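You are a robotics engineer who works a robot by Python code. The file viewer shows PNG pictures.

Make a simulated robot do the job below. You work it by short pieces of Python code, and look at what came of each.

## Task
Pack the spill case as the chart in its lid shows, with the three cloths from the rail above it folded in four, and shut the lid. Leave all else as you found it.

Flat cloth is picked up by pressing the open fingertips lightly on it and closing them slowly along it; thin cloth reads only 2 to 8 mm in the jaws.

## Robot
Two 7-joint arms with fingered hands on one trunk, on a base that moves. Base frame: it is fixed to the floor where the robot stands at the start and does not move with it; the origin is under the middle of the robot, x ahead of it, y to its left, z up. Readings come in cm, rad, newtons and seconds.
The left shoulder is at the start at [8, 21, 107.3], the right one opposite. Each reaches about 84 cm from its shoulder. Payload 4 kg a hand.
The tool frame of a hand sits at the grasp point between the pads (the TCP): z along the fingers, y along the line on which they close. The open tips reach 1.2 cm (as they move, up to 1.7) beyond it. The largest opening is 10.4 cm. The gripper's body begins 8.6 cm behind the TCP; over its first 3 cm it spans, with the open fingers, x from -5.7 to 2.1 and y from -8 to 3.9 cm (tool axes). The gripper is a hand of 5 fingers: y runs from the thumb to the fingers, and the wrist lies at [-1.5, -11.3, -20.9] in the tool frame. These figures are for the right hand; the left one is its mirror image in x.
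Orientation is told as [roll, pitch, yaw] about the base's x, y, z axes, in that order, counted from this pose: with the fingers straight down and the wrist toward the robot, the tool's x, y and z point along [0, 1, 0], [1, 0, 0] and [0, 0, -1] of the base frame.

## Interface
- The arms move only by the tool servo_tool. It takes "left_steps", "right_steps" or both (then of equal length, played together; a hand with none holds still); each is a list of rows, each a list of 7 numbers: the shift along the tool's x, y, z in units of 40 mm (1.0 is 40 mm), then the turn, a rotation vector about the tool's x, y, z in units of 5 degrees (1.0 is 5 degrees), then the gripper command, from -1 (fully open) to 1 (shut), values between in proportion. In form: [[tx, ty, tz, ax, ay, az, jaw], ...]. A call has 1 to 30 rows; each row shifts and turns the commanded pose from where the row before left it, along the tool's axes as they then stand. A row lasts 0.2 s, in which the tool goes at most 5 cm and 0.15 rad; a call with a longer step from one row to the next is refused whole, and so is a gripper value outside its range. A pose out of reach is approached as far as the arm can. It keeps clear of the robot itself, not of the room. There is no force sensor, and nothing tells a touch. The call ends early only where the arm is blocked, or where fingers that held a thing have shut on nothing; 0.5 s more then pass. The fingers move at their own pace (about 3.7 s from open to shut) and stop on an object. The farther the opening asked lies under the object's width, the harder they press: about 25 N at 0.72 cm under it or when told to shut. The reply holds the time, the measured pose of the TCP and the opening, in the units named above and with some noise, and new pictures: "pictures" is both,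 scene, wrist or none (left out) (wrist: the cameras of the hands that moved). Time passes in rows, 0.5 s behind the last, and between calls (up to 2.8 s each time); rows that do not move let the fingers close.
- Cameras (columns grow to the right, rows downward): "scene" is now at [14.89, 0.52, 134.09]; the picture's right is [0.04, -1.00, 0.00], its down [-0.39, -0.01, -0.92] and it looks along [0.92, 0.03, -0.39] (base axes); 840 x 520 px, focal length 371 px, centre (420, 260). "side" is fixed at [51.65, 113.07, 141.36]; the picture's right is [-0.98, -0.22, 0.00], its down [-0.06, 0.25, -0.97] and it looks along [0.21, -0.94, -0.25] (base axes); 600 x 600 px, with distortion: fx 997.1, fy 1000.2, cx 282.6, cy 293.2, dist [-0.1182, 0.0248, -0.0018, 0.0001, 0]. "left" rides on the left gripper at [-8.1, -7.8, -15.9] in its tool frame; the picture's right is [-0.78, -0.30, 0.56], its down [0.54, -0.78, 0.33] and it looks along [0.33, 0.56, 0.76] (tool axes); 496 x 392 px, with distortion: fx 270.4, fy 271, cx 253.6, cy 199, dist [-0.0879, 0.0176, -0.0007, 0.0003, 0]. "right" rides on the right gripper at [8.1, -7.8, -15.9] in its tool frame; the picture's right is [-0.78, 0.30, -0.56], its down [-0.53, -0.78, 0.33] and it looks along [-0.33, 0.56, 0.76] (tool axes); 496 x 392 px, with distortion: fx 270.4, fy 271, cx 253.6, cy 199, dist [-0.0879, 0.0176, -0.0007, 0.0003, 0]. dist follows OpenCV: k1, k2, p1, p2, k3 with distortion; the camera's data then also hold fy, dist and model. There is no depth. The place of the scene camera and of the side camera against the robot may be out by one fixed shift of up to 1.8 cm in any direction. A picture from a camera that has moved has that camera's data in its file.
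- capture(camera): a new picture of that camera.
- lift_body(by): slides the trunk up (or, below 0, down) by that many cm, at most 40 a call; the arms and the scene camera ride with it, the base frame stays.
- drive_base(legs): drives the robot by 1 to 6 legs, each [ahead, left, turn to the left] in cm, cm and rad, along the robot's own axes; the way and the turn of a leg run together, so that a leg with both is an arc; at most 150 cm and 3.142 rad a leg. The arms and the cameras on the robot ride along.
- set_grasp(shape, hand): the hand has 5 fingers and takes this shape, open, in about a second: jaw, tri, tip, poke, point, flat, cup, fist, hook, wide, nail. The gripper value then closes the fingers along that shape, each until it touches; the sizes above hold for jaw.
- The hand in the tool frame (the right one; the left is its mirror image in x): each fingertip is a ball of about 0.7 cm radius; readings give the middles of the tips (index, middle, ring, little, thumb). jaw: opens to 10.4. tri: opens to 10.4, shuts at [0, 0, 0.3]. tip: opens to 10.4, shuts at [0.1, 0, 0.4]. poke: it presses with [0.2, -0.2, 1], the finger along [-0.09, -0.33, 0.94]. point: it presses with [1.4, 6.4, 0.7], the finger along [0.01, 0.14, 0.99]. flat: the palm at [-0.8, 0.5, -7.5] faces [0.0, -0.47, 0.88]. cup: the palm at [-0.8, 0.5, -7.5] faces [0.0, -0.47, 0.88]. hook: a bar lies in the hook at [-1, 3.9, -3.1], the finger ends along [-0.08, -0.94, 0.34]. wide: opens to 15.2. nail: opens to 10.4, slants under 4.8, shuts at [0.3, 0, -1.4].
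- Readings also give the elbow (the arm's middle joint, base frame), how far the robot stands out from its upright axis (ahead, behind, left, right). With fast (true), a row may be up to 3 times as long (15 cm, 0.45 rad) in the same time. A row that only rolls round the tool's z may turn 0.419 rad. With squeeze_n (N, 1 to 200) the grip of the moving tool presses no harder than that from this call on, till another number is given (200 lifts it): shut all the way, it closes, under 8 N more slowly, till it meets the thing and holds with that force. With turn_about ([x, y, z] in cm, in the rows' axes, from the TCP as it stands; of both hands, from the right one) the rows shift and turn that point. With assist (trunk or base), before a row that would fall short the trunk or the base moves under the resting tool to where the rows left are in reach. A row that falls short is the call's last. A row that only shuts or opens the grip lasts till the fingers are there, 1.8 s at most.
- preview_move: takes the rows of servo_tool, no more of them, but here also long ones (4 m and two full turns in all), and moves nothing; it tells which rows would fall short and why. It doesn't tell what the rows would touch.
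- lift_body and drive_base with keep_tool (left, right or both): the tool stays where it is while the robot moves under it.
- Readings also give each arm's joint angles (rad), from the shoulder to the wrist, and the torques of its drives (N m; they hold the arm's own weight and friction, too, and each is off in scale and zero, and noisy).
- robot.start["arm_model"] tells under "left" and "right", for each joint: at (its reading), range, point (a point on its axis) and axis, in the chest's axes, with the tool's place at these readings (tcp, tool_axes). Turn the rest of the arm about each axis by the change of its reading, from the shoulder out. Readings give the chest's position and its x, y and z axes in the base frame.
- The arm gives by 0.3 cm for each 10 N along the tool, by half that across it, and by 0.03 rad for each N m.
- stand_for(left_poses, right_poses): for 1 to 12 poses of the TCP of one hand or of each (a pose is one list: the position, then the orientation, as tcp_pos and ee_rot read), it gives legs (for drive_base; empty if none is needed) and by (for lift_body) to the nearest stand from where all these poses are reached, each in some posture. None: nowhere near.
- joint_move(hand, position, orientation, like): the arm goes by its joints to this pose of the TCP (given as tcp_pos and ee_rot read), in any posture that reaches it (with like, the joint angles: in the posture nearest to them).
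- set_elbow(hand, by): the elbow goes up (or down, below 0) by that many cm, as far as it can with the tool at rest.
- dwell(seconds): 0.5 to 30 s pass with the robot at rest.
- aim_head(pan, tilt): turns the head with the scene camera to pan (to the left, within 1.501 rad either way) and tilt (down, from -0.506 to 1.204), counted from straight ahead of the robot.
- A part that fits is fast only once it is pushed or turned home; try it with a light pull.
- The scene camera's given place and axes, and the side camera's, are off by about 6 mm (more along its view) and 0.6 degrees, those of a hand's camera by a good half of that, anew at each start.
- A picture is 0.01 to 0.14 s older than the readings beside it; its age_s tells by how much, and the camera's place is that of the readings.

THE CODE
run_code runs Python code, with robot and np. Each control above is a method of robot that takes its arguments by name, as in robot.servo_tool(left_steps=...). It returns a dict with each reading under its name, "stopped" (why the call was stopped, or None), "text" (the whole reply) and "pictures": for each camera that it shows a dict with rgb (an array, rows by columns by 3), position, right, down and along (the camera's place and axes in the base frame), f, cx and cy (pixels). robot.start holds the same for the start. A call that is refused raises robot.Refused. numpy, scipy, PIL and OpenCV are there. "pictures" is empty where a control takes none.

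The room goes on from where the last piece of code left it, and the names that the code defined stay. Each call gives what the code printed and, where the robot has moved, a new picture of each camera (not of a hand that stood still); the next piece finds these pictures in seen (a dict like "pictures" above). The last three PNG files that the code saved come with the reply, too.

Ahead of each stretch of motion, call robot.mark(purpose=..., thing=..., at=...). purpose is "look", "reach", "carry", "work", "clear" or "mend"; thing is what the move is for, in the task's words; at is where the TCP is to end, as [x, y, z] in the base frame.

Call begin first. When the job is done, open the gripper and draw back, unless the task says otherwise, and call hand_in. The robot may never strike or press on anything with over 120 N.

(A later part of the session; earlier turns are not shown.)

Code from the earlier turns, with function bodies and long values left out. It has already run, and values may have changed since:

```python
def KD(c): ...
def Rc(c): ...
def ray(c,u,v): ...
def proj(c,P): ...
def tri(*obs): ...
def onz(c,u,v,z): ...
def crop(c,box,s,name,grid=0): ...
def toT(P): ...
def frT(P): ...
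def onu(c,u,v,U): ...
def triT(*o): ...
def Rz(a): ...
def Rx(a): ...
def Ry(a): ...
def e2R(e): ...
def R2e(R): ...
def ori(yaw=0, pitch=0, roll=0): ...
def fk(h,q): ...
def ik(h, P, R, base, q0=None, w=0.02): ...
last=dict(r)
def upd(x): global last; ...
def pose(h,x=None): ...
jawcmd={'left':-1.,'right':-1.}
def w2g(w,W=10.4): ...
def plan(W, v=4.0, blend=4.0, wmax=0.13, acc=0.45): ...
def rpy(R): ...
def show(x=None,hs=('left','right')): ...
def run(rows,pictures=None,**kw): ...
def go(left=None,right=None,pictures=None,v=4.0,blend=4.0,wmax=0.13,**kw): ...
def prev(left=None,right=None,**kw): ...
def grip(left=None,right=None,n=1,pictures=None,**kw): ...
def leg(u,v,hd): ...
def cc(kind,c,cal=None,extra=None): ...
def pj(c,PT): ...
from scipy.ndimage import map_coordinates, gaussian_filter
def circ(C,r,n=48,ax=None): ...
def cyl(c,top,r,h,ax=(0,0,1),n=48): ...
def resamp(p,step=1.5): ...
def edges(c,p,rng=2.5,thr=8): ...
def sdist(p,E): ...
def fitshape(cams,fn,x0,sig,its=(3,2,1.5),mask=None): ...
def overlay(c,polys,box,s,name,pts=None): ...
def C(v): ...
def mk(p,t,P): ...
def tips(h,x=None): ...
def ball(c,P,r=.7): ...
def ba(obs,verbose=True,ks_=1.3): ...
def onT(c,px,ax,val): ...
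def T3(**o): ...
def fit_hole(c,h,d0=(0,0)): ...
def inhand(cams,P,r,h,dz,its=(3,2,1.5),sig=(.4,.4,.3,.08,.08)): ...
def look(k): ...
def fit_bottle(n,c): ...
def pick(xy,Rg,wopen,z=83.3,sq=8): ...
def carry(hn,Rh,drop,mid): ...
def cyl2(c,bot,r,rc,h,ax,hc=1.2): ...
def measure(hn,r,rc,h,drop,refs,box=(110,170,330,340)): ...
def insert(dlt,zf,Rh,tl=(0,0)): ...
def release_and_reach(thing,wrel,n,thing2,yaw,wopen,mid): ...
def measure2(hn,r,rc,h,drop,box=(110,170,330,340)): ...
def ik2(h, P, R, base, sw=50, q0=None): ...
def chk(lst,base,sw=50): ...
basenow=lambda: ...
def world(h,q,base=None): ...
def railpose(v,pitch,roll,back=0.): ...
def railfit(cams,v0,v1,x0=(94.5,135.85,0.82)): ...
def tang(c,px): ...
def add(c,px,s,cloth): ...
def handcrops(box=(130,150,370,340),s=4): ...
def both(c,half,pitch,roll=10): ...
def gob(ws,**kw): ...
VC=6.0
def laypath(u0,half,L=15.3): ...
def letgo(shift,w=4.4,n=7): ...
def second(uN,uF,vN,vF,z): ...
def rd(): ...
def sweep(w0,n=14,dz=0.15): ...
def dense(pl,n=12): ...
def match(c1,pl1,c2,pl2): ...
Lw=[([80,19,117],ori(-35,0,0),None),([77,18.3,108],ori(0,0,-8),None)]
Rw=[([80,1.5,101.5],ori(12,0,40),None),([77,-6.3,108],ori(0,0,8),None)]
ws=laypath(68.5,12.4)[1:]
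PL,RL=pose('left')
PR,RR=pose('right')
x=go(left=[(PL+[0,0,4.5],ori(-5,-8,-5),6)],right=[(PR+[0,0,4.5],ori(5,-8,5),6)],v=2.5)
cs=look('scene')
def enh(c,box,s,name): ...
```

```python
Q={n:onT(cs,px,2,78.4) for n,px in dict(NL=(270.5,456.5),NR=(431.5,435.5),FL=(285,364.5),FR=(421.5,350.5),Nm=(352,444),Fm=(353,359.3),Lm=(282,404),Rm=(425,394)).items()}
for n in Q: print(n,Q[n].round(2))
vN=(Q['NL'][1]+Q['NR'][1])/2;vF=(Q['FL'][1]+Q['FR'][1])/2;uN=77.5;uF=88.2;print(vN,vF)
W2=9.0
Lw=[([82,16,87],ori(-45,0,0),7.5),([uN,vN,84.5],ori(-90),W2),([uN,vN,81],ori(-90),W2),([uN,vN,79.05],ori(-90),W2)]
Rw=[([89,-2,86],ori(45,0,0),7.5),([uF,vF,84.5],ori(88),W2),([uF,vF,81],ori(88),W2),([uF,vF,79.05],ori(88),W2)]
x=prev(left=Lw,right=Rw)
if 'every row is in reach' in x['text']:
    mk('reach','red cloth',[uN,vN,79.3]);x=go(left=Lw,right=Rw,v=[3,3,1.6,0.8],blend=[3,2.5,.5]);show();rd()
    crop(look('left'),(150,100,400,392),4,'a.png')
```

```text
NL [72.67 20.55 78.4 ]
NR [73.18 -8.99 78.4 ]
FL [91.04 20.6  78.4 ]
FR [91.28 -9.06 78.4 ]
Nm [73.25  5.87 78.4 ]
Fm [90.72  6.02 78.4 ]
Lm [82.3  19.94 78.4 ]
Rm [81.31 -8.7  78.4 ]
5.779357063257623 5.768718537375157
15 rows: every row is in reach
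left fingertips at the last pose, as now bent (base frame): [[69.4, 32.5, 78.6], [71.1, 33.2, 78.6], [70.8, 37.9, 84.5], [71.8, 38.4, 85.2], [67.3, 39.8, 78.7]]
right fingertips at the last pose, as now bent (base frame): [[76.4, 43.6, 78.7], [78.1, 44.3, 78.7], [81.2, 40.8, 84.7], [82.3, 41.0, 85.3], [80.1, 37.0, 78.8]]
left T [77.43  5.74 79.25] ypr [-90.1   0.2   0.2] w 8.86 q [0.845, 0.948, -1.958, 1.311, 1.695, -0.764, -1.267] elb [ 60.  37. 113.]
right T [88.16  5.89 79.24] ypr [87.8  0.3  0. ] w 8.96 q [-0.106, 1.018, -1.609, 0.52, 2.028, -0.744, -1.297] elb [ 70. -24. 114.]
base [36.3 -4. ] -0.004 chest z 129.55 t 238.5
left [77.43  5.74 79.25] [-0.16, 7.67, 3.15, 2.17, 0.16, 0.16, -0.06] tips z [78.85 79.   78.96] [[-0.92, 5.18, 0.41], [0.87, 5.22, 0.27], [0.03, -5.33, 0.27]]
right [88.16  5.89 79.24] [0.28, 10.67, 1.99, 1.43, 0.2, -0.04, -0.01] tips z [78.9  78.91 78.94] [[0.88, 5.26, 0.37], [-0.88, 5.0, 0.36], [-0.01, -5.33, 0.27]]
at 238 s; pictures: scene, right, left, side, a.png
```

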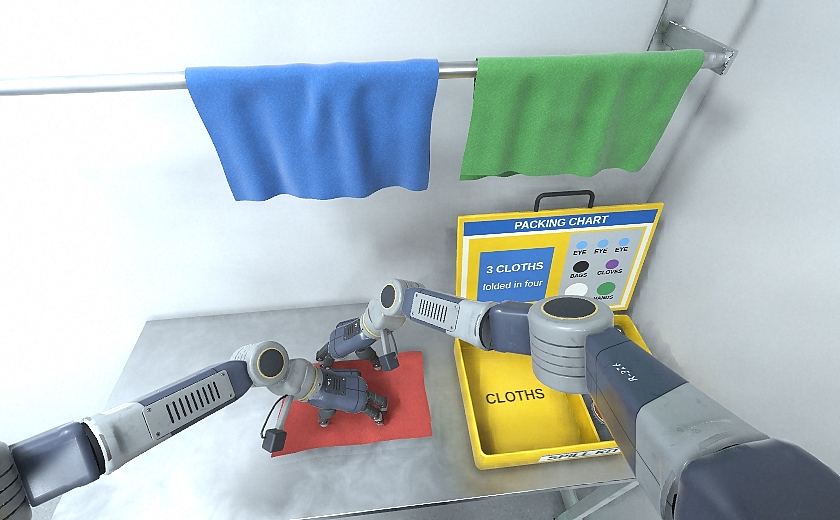

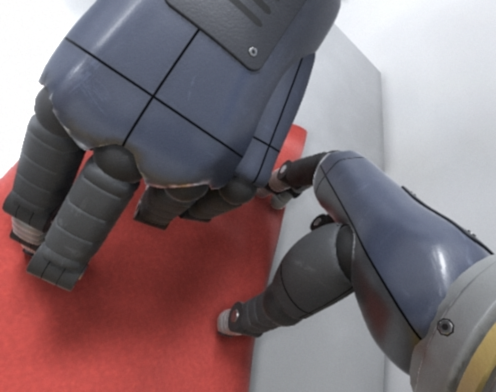

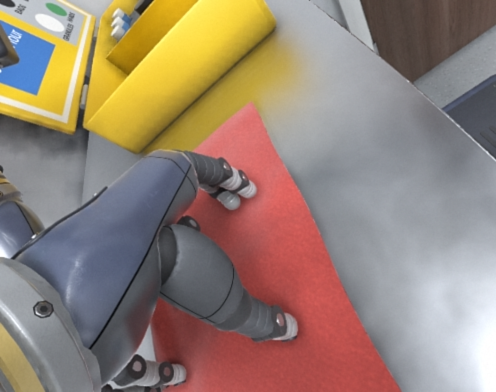

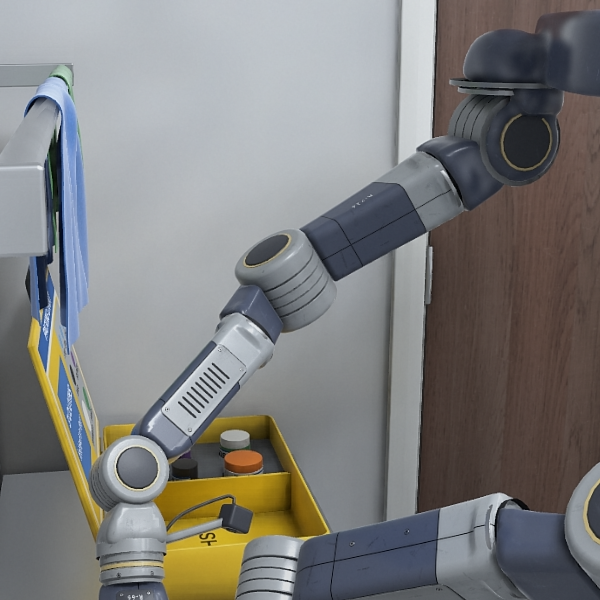

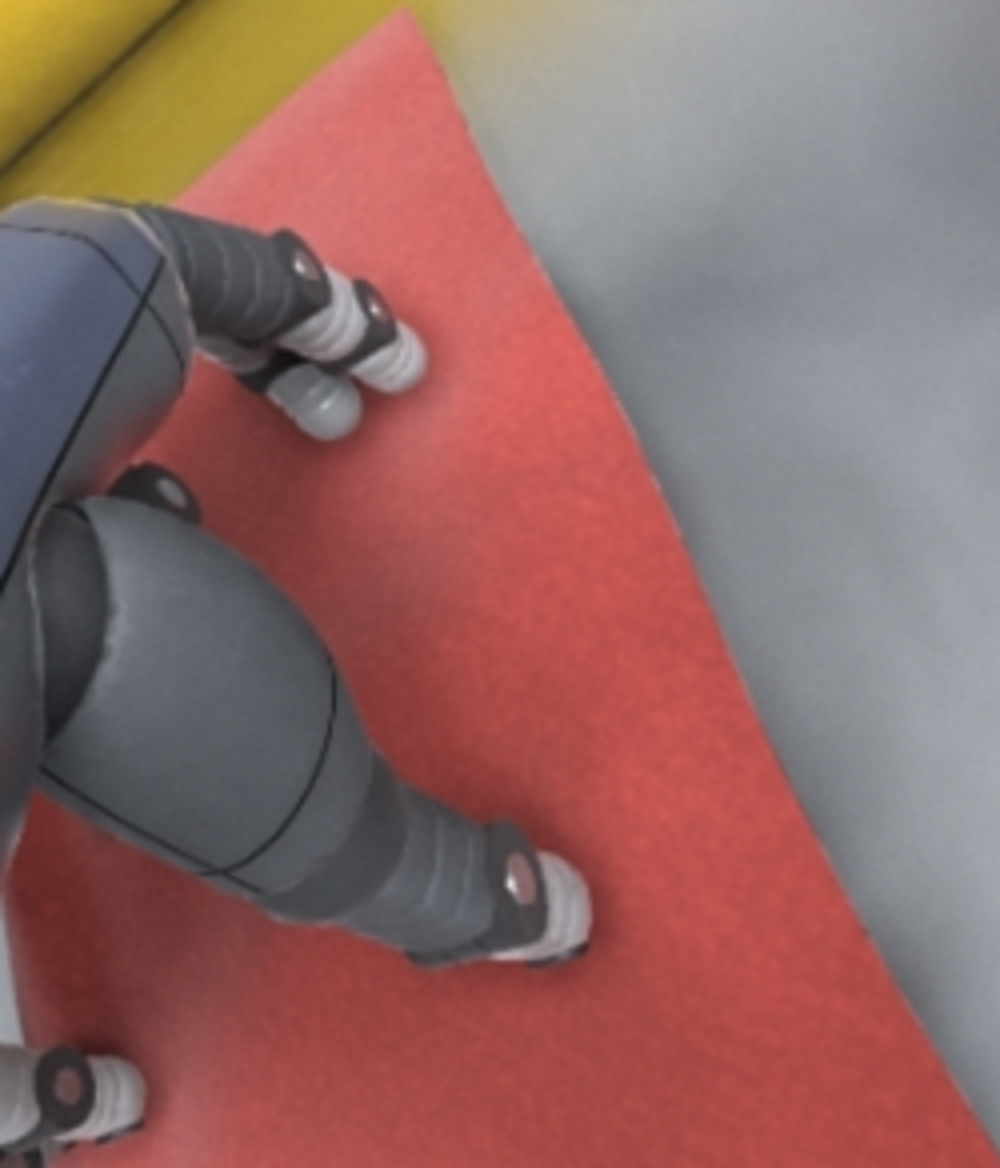

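```python
mk('work','red cloth',[uN,vN,79.3])
def sweep2(w0,w1,step=0.36,dz=0.1,sq=20):
    n=int(np.ceil((w0-w1)/step));rows=[[0,0,(dz/4 if k==0 else 0),0,0,0,w2g(w0+(w1-w0)*(k+1)/n)] for k in range(n)]+([[0,0,0,0,0,0,1]] if w1==0 else [])
    return run({'left':rows,'right':rows},squeeze_n=sq)
x=sweep2(8.9,3.5);rd()
crop(look('left'),(150,100,400,392),4,'a.png');crop(look('scene'),(260,330,450,480),6,'b.png',10)
```

```text
STOPPED stopped in row 7 (left hand): the held thing left the tool; the commanded pose is now the measured one
time: 243.7
left_tcp_pos: [68.91, 36.12, 79.34]
left_ee_rot: [0.002, -0.005, -1.161]
left_width: 7.14
left_shape: tri
left_fingertips: [[-0.97, 4.49, 0.45], [0.77, 3.92, 0.37], [2.48, -0.77, -5.55], [3.6, -0.86, -6.27], [-0.15, -4.65, 0.16]]
left_joint angles: [0.841, 0.948, -1.953, 1.312, 1.695, -0.766, -1.262]
left_joint torques: [0.61, 8.43, 3.49, 3.42, 0.32, 0.29, 0.05]
left_elbow: [40.1, 57.5, 112.6]
right_tcp_pos: [78.61, 40.67, 79.2]
right_ee_rot: [0.002, -0.005, 1.943]
right_width: 3.68
right_shape: tri
right_fingertips: [[0.79, 2.27, 0.26], [-0.91, 2.43, 0.07], [-2.48, -0.74, -5.97], 
left [77.6   5.66 79.34] [0.61, 8.43, 3.49, 3.42, 0.32, 0.29, 0.05] tips z [78.91 78.99 79.16] [[-0.97, 4.49, 0.45], [0.77, 3.92, 0.37], [-0.15, -4.65, 0.16]]
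right [88.31  5.96 79.2 ] [0.85, 12.99, 2.94, 1.56, 0.39, 0.06, -0.07] tips z [78.95 79.14 79.31] [[0.79, 2.27, 0.26], [-0.91, 2.43, 0.07], [0.17, -1.03, -0.11]]
at 245 s; pictures: scene, right, left, side, a.png, b.png
```

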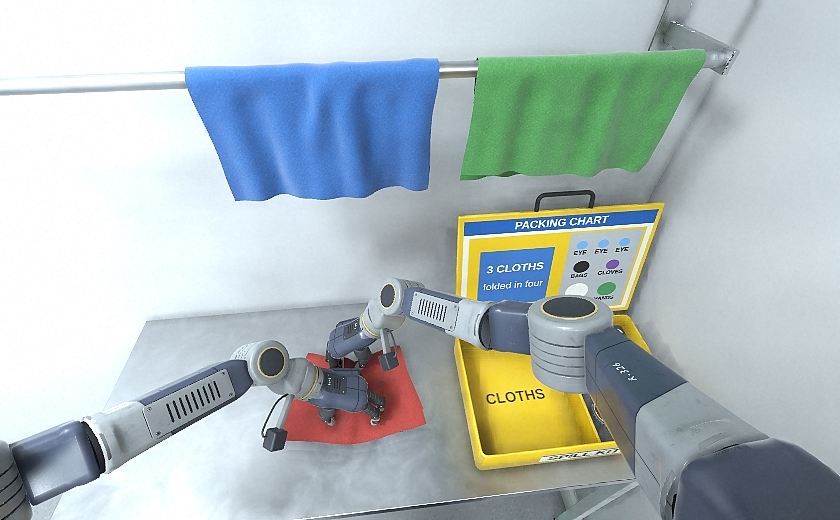

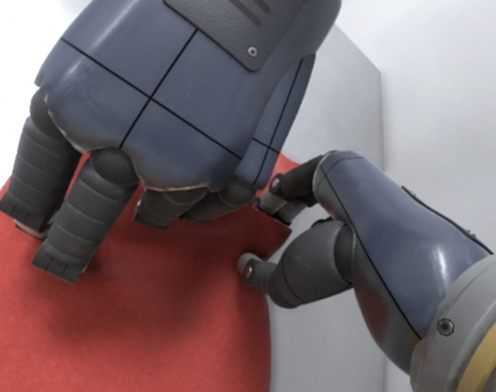

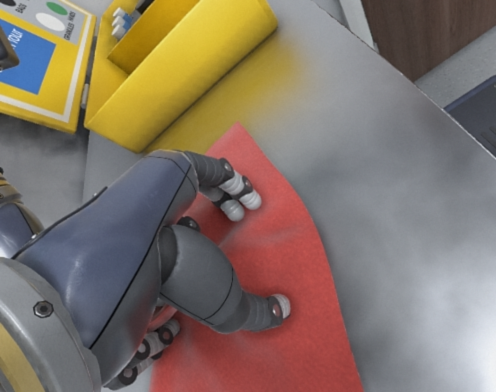

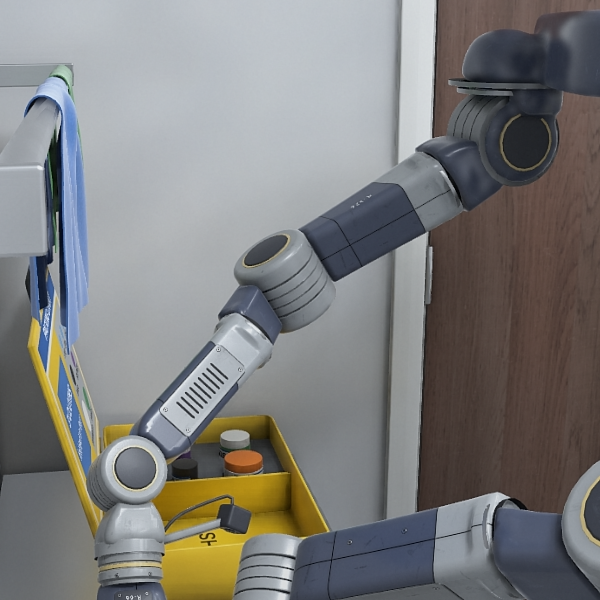

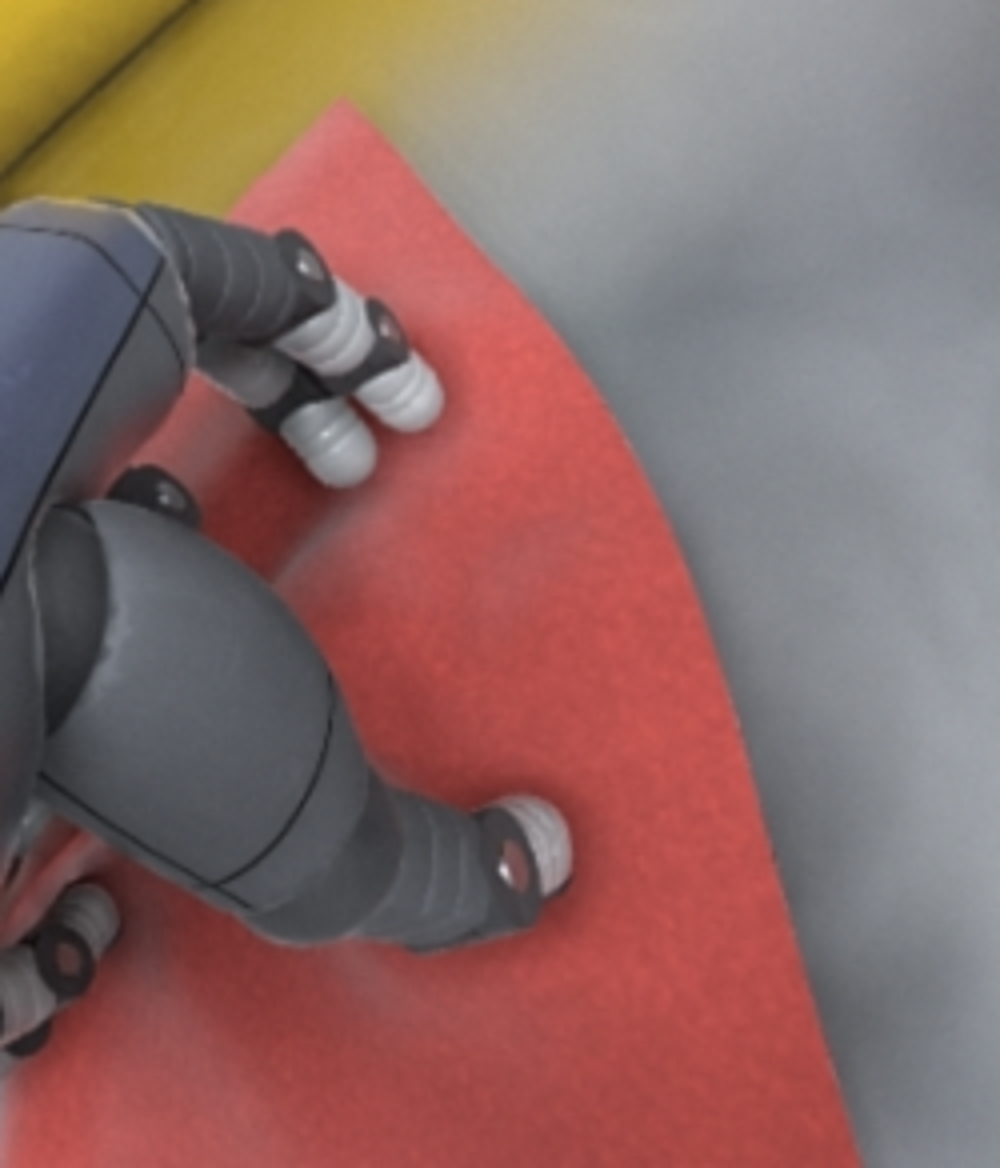

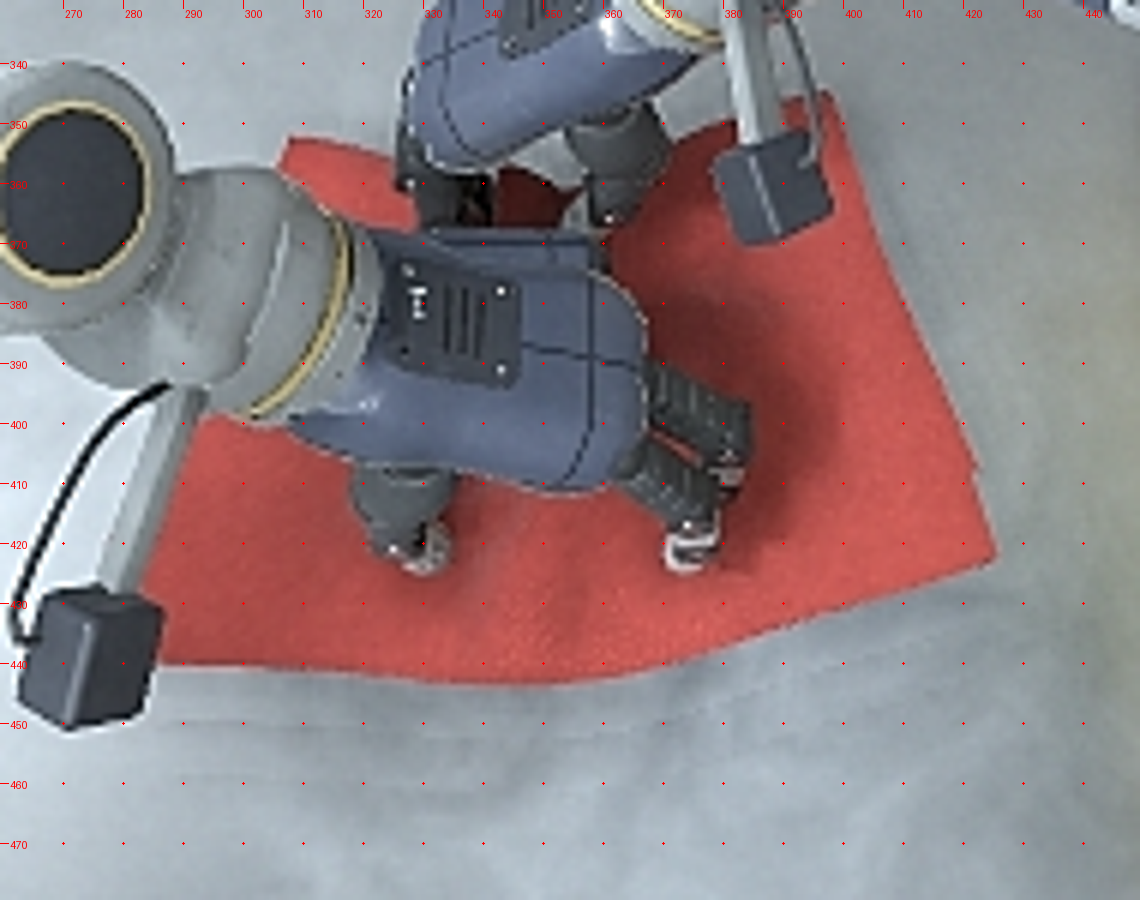

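```python
rows=[[0,0,0.15/4,0,0,0,w2g(7.0)]]+[[0,0,0,0,0,0,w2g(w)] for w in np.linspace(6.5,3.5,7)]
x=run({'left':rows},squeeze_n=25);rd();print(x['left_width'],x['right_width'])
crop(look('left'),(150,100,400,392),4,'a.png');crop(look('scene'),(260,330,450,480),6,'b.png',10)
```

```text
STOPPED stopped in row 7 (left hand): the held thing left the tool; the commanded pose is now the measured one
time: 248.3
left_tcp_pos: [68.87, 36.07, 79.39]
left_ee_rot: [0.0, -0.004, -1.159]
left_width: 4.96
left_shape: tri
left_fingertips: [[-0.87, 3.12, 0.44], [0.87, 2.87, 0.41], [2.4, -0.69, -5.49], [3.6, -0.86, -6.27], [-0.02, -3.73, 0.33]]
left_joint angles: [0.84, 0.949, -1.955, 1.316, 1.691, -0.766, -1.253]
left_joint torques: [0.49, 7.93, 3.19, 2.69, 0.18, 0.32, 0.02]
left_elbow: [40.1, 57.51, 112.7]
right_tcp_pos: [78.6, 40.61, 79.3]
right_ee_rot: [0.002, -0.003, 1.943]
right_width: 2.02
right_shape: tri
right_fingertips: [[0.79, 1.6, 0.41], [-0.98, 1.57, 0.28], [-2.46, -0.54, -5.61], [-3.5
left [77.54  5.63 79.39] [0.49, 7.93, 3.19, 2.69, 0.18, 0.32, 0.02] tips z [78.96 78.99 79.05] [[-0.87, 3.12, 0.44], [0.87, 2.87, 0.41], [-0.02, -3.73, 0.33]]
right [88.27  5.91 79.3 ] [1.35, 13.14, 2.53, 2.2, 0.29, 0.2, -0.01] tips z [78.9  79.02 79.06] [[0.79, 1.6, 0.41], [-0.98, 1.57, 0.28], [0.02, -1.64, 0.24]]
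4.96 2.02
at 248 s; pictures: scene, left, side, a.png, b.png
```

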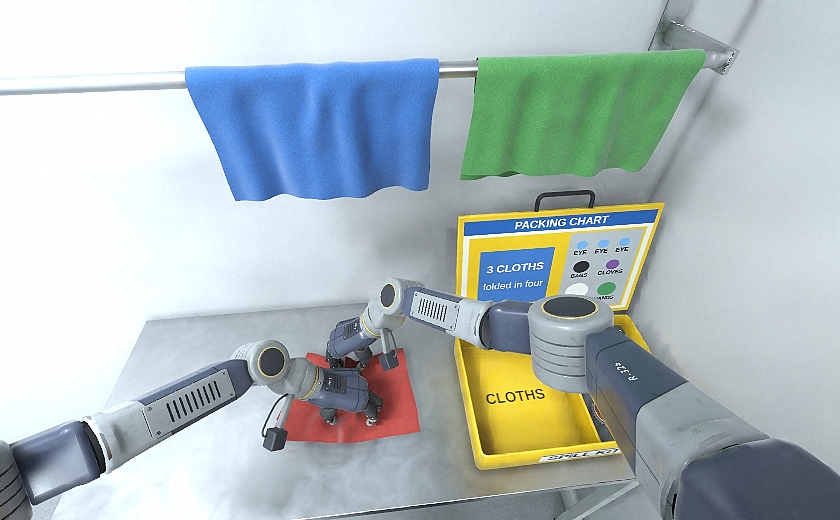

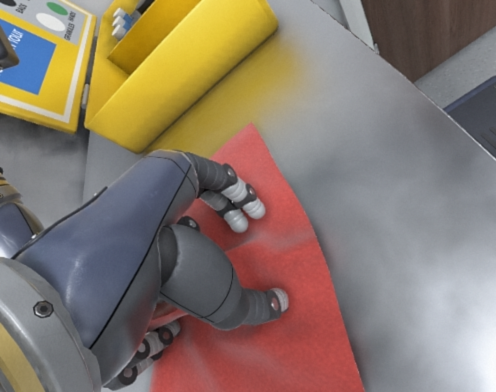

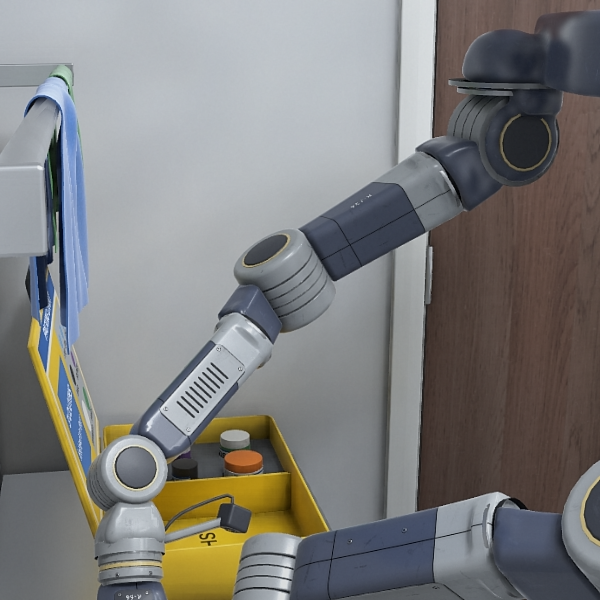

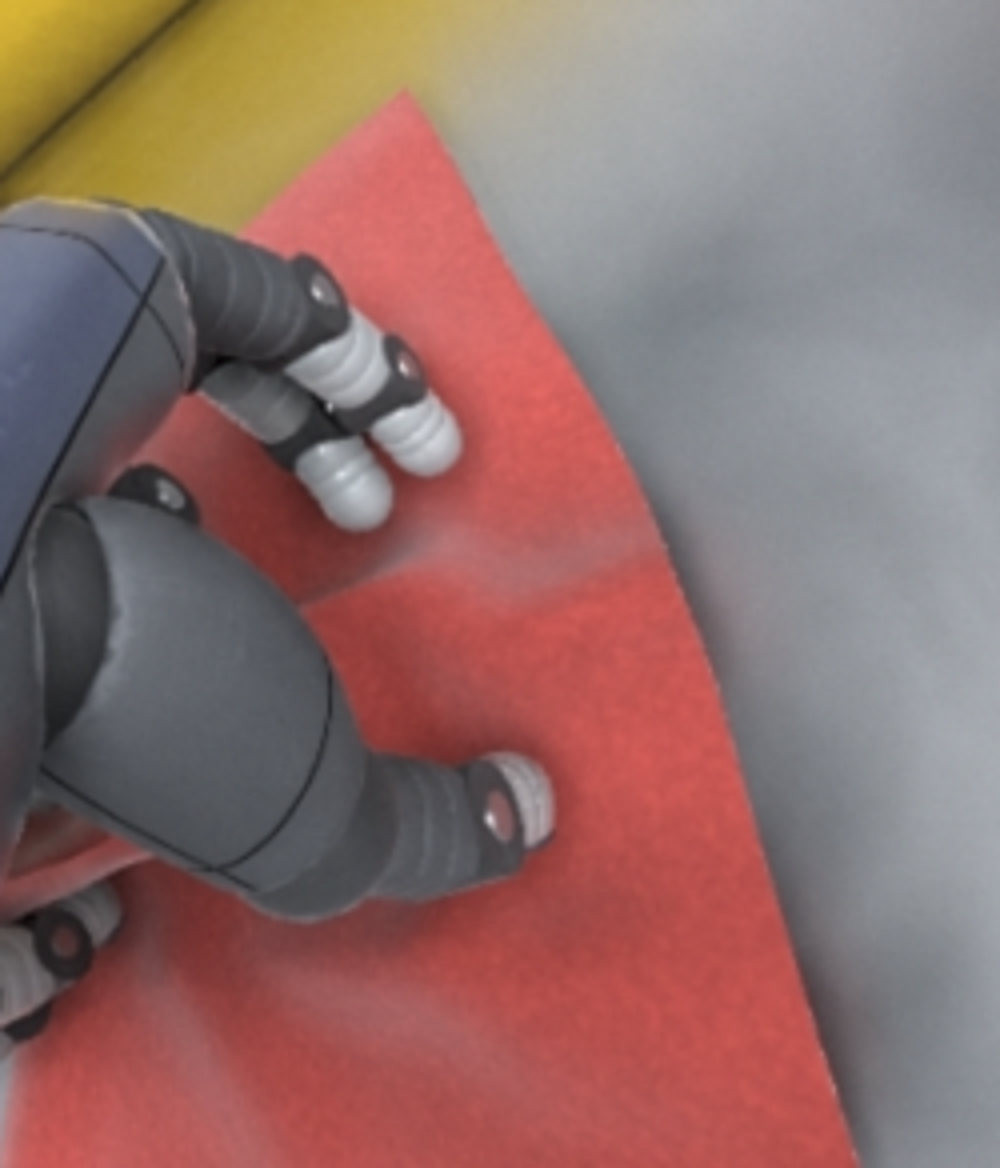

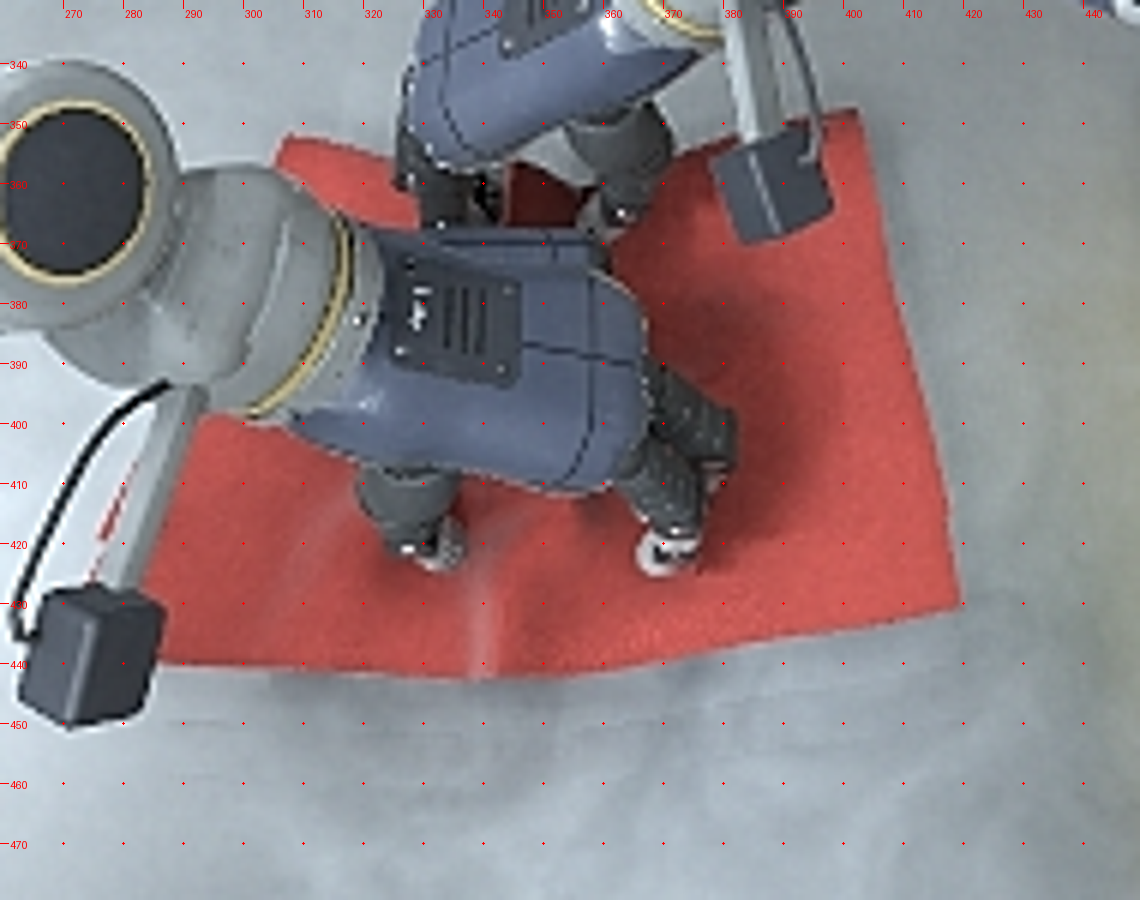

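```python
show()
print(jawcmd)
```

```text
STOPPED stopped in row 7 (left hand): the held thing left the tool; the commanded pose is now the measured one
left T [77.54  5.63 79.39] ypr [-89.9   0.2   0. ] w 4.96 q [0.84, 0.949, -1.955, 1.316, 1.691, -0.766, -1.253] elb [ 60.  37. 113.]
right T [88.27  5.91 79.3 ] ypr [87.8  0.2  0.1] w 2.02 q [-0.106, 1.021, -1.609, 0.52, 2.023, -0.747, -1.29] elb [ 70. -24. 114.]
base [36.3 -4. ] -0.004 chest z 129.52 t 248.3
{'left': 0.326923076923077, 'right': 0.326923076923077}
at 248 s; pictures: none, as the robot has not moved
```

```python
handcrops()
cs=look('scene');crop(cs,(200,130,560,400),3,'c.png')
print(last['text'])
```

```text
time: 248.3
left_tcp_pos: [68.87, 36.07, 79.39]
left_ee_rot: [0.0, -0.004, -1.159]
left_width: 4.96
left_shape: tri
left_fingertips: [[-0.87, 3.12, 0.44], [0.87, 2.87, 0.41], [2.4, -0.69, -5.49], [3.6, -0.86, -6.27], [-0.02, -3.73, 0.33]]
left_joint angles: [0.84, 0.949, -1.955, 1.316, 1.691, -0.766, -1.253]
left_joint torques: [0.49, 7.93, 3.19, 2.69, 0.18, 0.32, 0.02]
left_elbow: [40.1, 57.51, 112.7]
right_tcp_pos: [78.6, 40.61, 79.3]
right_ee_rot: [0.002, -0.003, 1.943]
right_width: 2.02
right_shape: tri
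right_fingertips: [[0.79, 1.6, 0.41], [-0.98, 1.57, 0.28], [-2.46, -0.54, -5.61], [-3.59, -0.86, -6.3], [0.02, -1.64, 0.24]]
right_joint angles: [-0.106, 1.021, -1.609, 0.52, 2.023, -0.747, -1.29]
right_joint torques: [1.35, 13.14, 2.53, 2.2, 0.29, 0.2, -0.01]
right_elbow: [73.8, 5.5, 113.9]
left joints allow a turn about the tool's z of: [1.396, -0.349]
trunk travel left (down, up): [-67.0, 17.0]
robot x, y, heading: [34.91, 10.83, 0.406]
stands out: [58.0, 27.0, 48.0, 28.0]
chest position: [35.11, 11.13, 129.52]
chest axes: [[0.9191, 0.3939, -0.0026], [-0.3939, 0.9192, -0.0008], [0.0021, 0.0018, 1.0]]
head pan, tilt: [-0.099, 0.799]
stopped in row 7 (left hand): the held thing left the tool; the commanded pose is now the measured one
at 248 s; pictures: a.png, b.png, c.png
```

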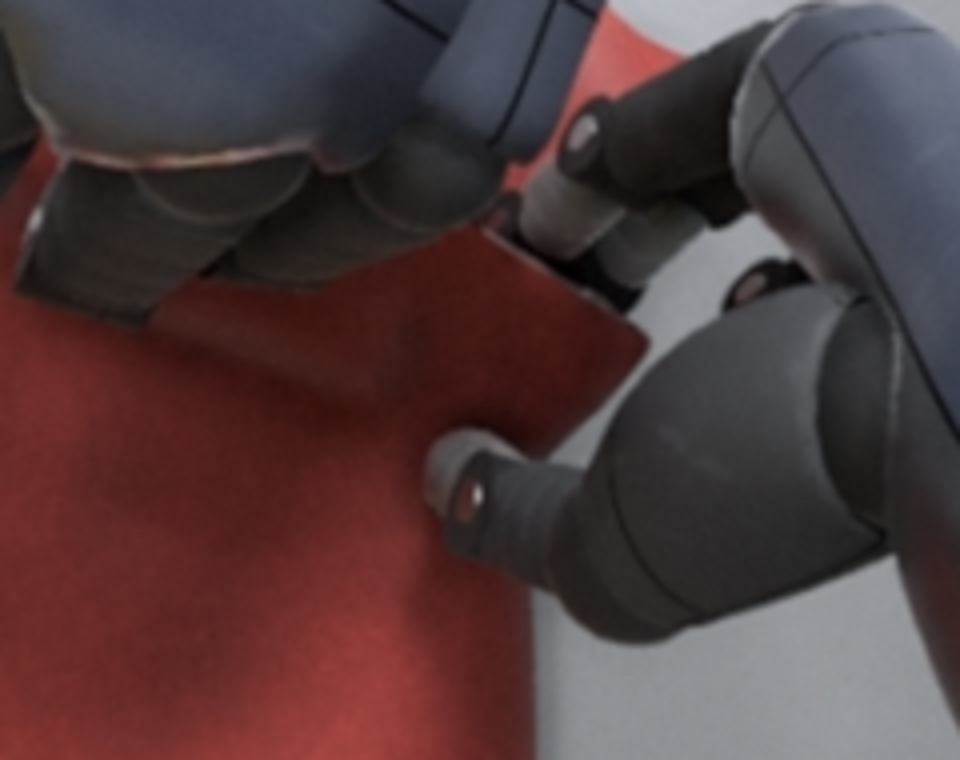

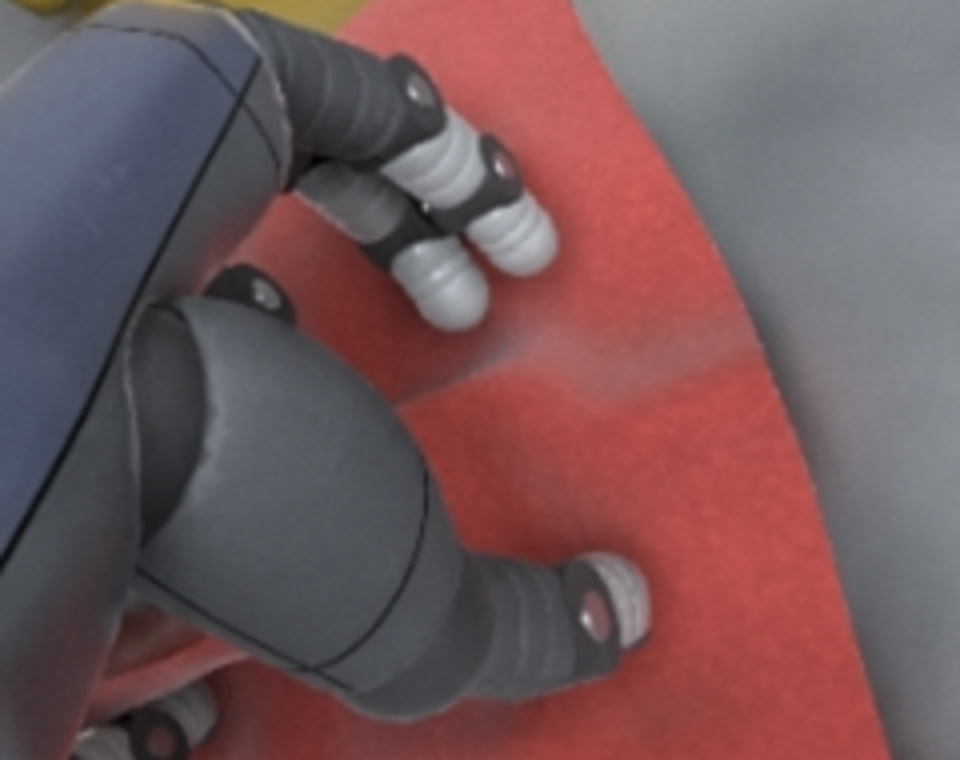

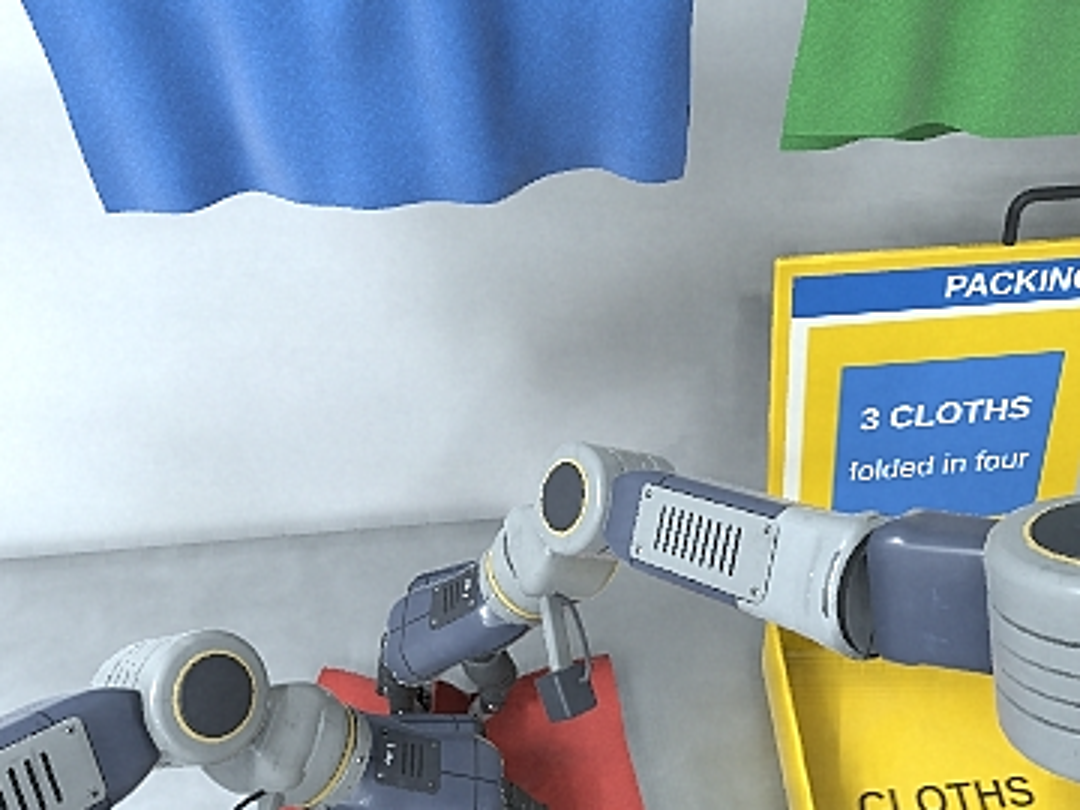

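```python
mk('work','red cloth',[77.5,5.6,79.2])
n=13
L=[[0,0,0.2/4,0,0,0,w2g(4.96)]]+[[0,0,0.008/4,0,0,0,w2g(max(0,4.96-0.4*(k+1)))] for k in range(n)]+[[0,0,0,0,0,0,1]]
Rr=[[0,0,0.1/4,0,0,0,w2g(2.0)]]+[[0,0,0.0,0,0,0,w2g(max(0,2.0-0.4*(k+1)))] for k in range(n)]+[[0,0,0,0,0,0,1]]
x=run({'left':L,'right':Rr},squeeze_n=20)
show();print(x['left_fingertips'],x['right_fingertips'],x['left_joint torques'],x['right_joint torques'])
handcrops()
```

```text
left T [77.51  5.64 79.28] ypr [-89.9   0.3   0. ] w 0.74 q [0.84, 0.944, -1.951, 1.309, 1.693, -0.768, -1.262] elb [ 60.  37. 113.]
right T [88.27  5.97 79.29] ypr [87.8  0.2  0. ] w 0.29 q [-0.112, 1.021, -1.604, 0.513, 2.026, -0.749, -1.295] elb [ 70. -24. 114.]
base [36.3 -4. ] -0.004 chest z 129.53 t 254.2
[[-0.8, 0.97, 0.27], [1.02, 0.89, 0.31], [2.53, -0.49, -6.44], [3.63, -0.51, -7.09], [-0.01, -0.4, 0.06]] [[0.77, 0.85, 0.37], [-0.87, 0.8, 0.28], [-2.52, -0.4, -6.46], [-3.74, -0.52, -7.0], [0.03, -0.67, 0.21]] [-0.01, 7.74, 2.33, 2.09, -0.04, 0.3, -0.05] [0.9, 11.96, 2.03, 1.95, 0.16, 0.03, -0.07]
at 255 s; pictures: scene, right, left, side, a.png, b.png
```

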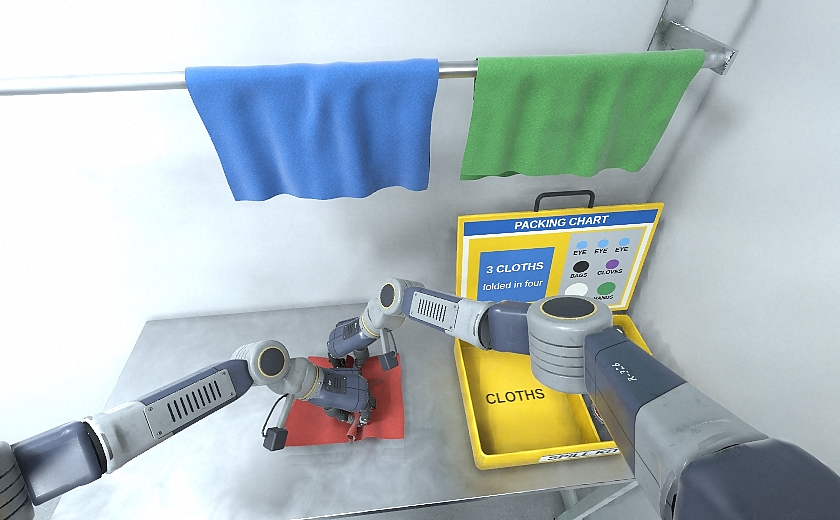

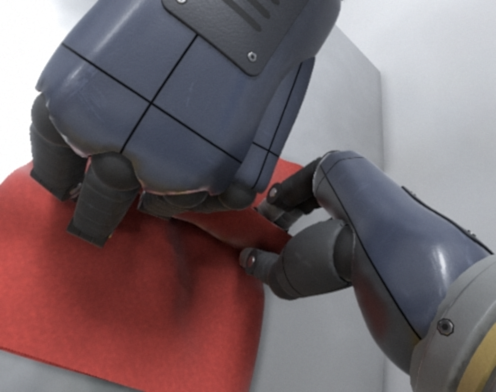

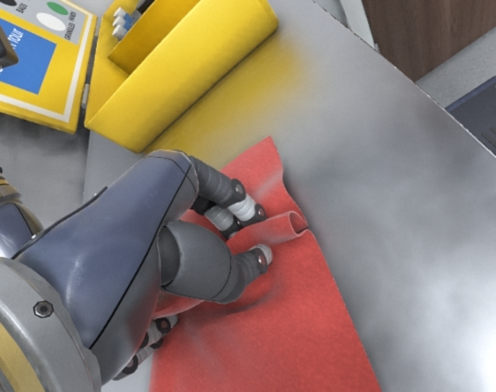

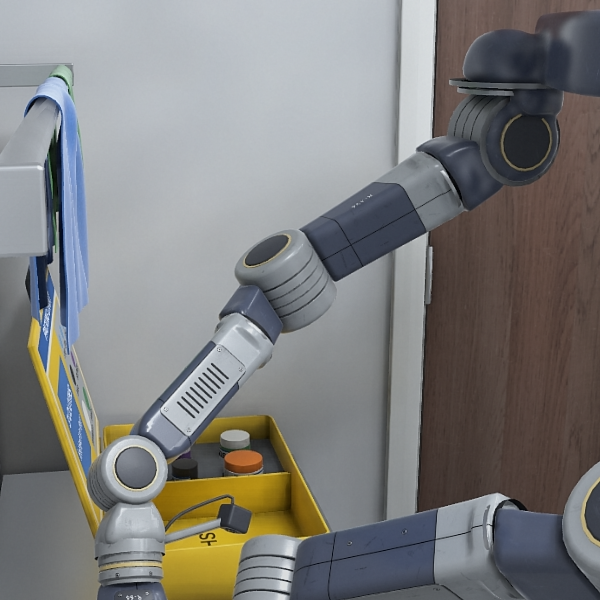

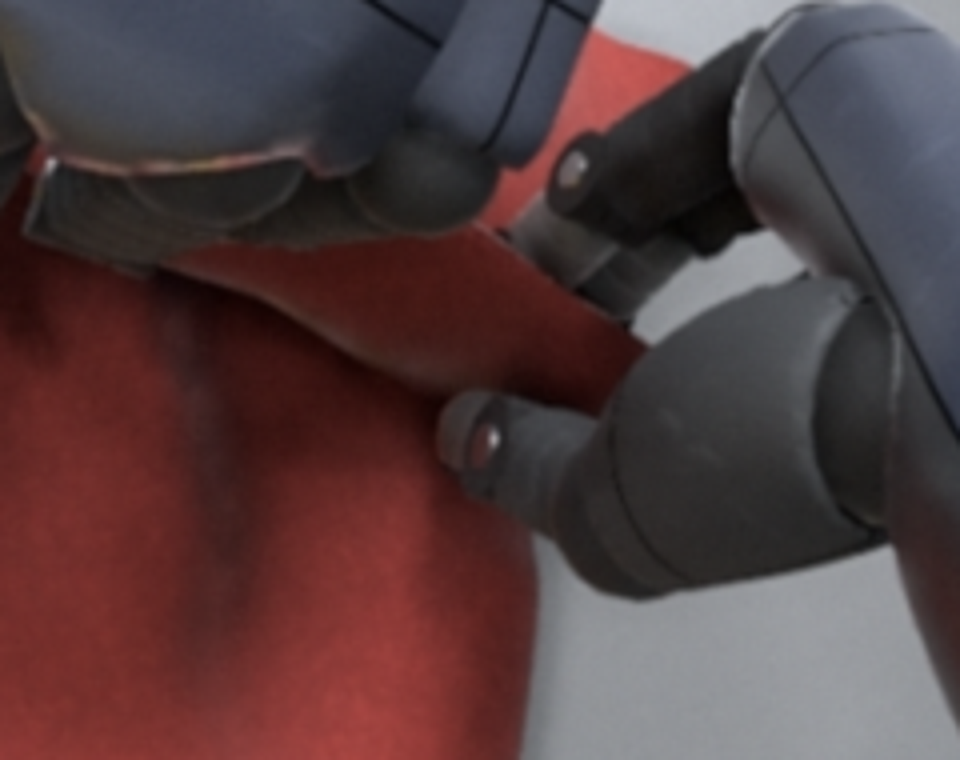

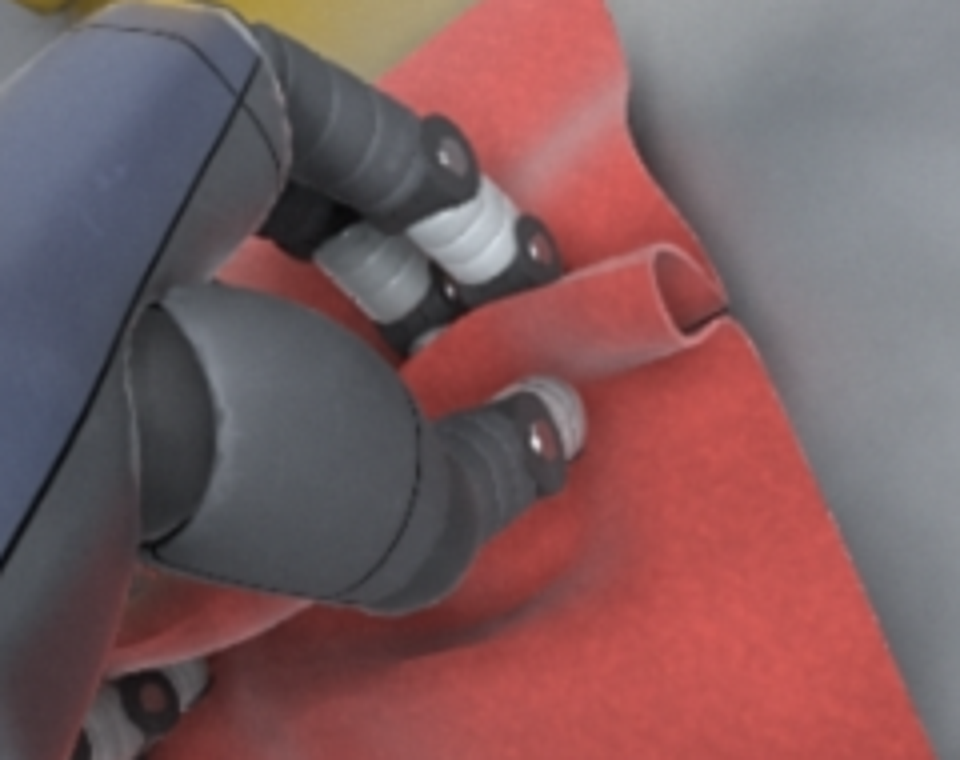

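```python
cs=look('scene');crop(cs,(290,380,420,470),8,'d.png')
mk('work','red cloth',[77.5,5.6,83.5])
PL,RL=pose('left');PR,RR=pose('right')
x=go(left=[(PL+[0,0,4.2],RL,None)],right=[(PR+[0,0,4.2],RR,None)],v=0.8)
show();print(x['left_fingertips'],x['right_fingertips'])
crop(look('left'),(160,110,400,330),4,'b.png')
cs=look('scene');crop(cs,(270,350,430,470),6,'c.png')
```

```text
left T [77.53  5.7  83.16] ypr [-90.    0.2   0.1] w 0.35 q [0.867, 1.03, -1.946, 1.431, 1.679, -0.794, -1.155] elb [ 60.  38. 115.]
right T [88.3   5.88 83.33] ypr [87.8  0.2  0. ] w 0.29 q [-0.014, 1.093, -1.658, 0.703, 1.946, -0.756, -1.127] elb [ 71. -27. 116.]
base [36.3 -4. ] -0.004 chest z 129.57 t 256.5
[[-1.04, 0.96, 0.38], [1.0, 0.58, 0.27], [2.53, -0.49, -6.44], [3.63, -0.51, -7.09], [-0.09, -0.32, 0.11]] [[0.83, 0.7, 0.34], [-0.87, 0.75, 0.44], [-2.52, -0.4, -6.46], [-3.74, -0.52, -7.0], [0.03, -0.67, 0.21]]
at 256 s; pictures: scene, right, left, side, d.png, b.png, c.png
```

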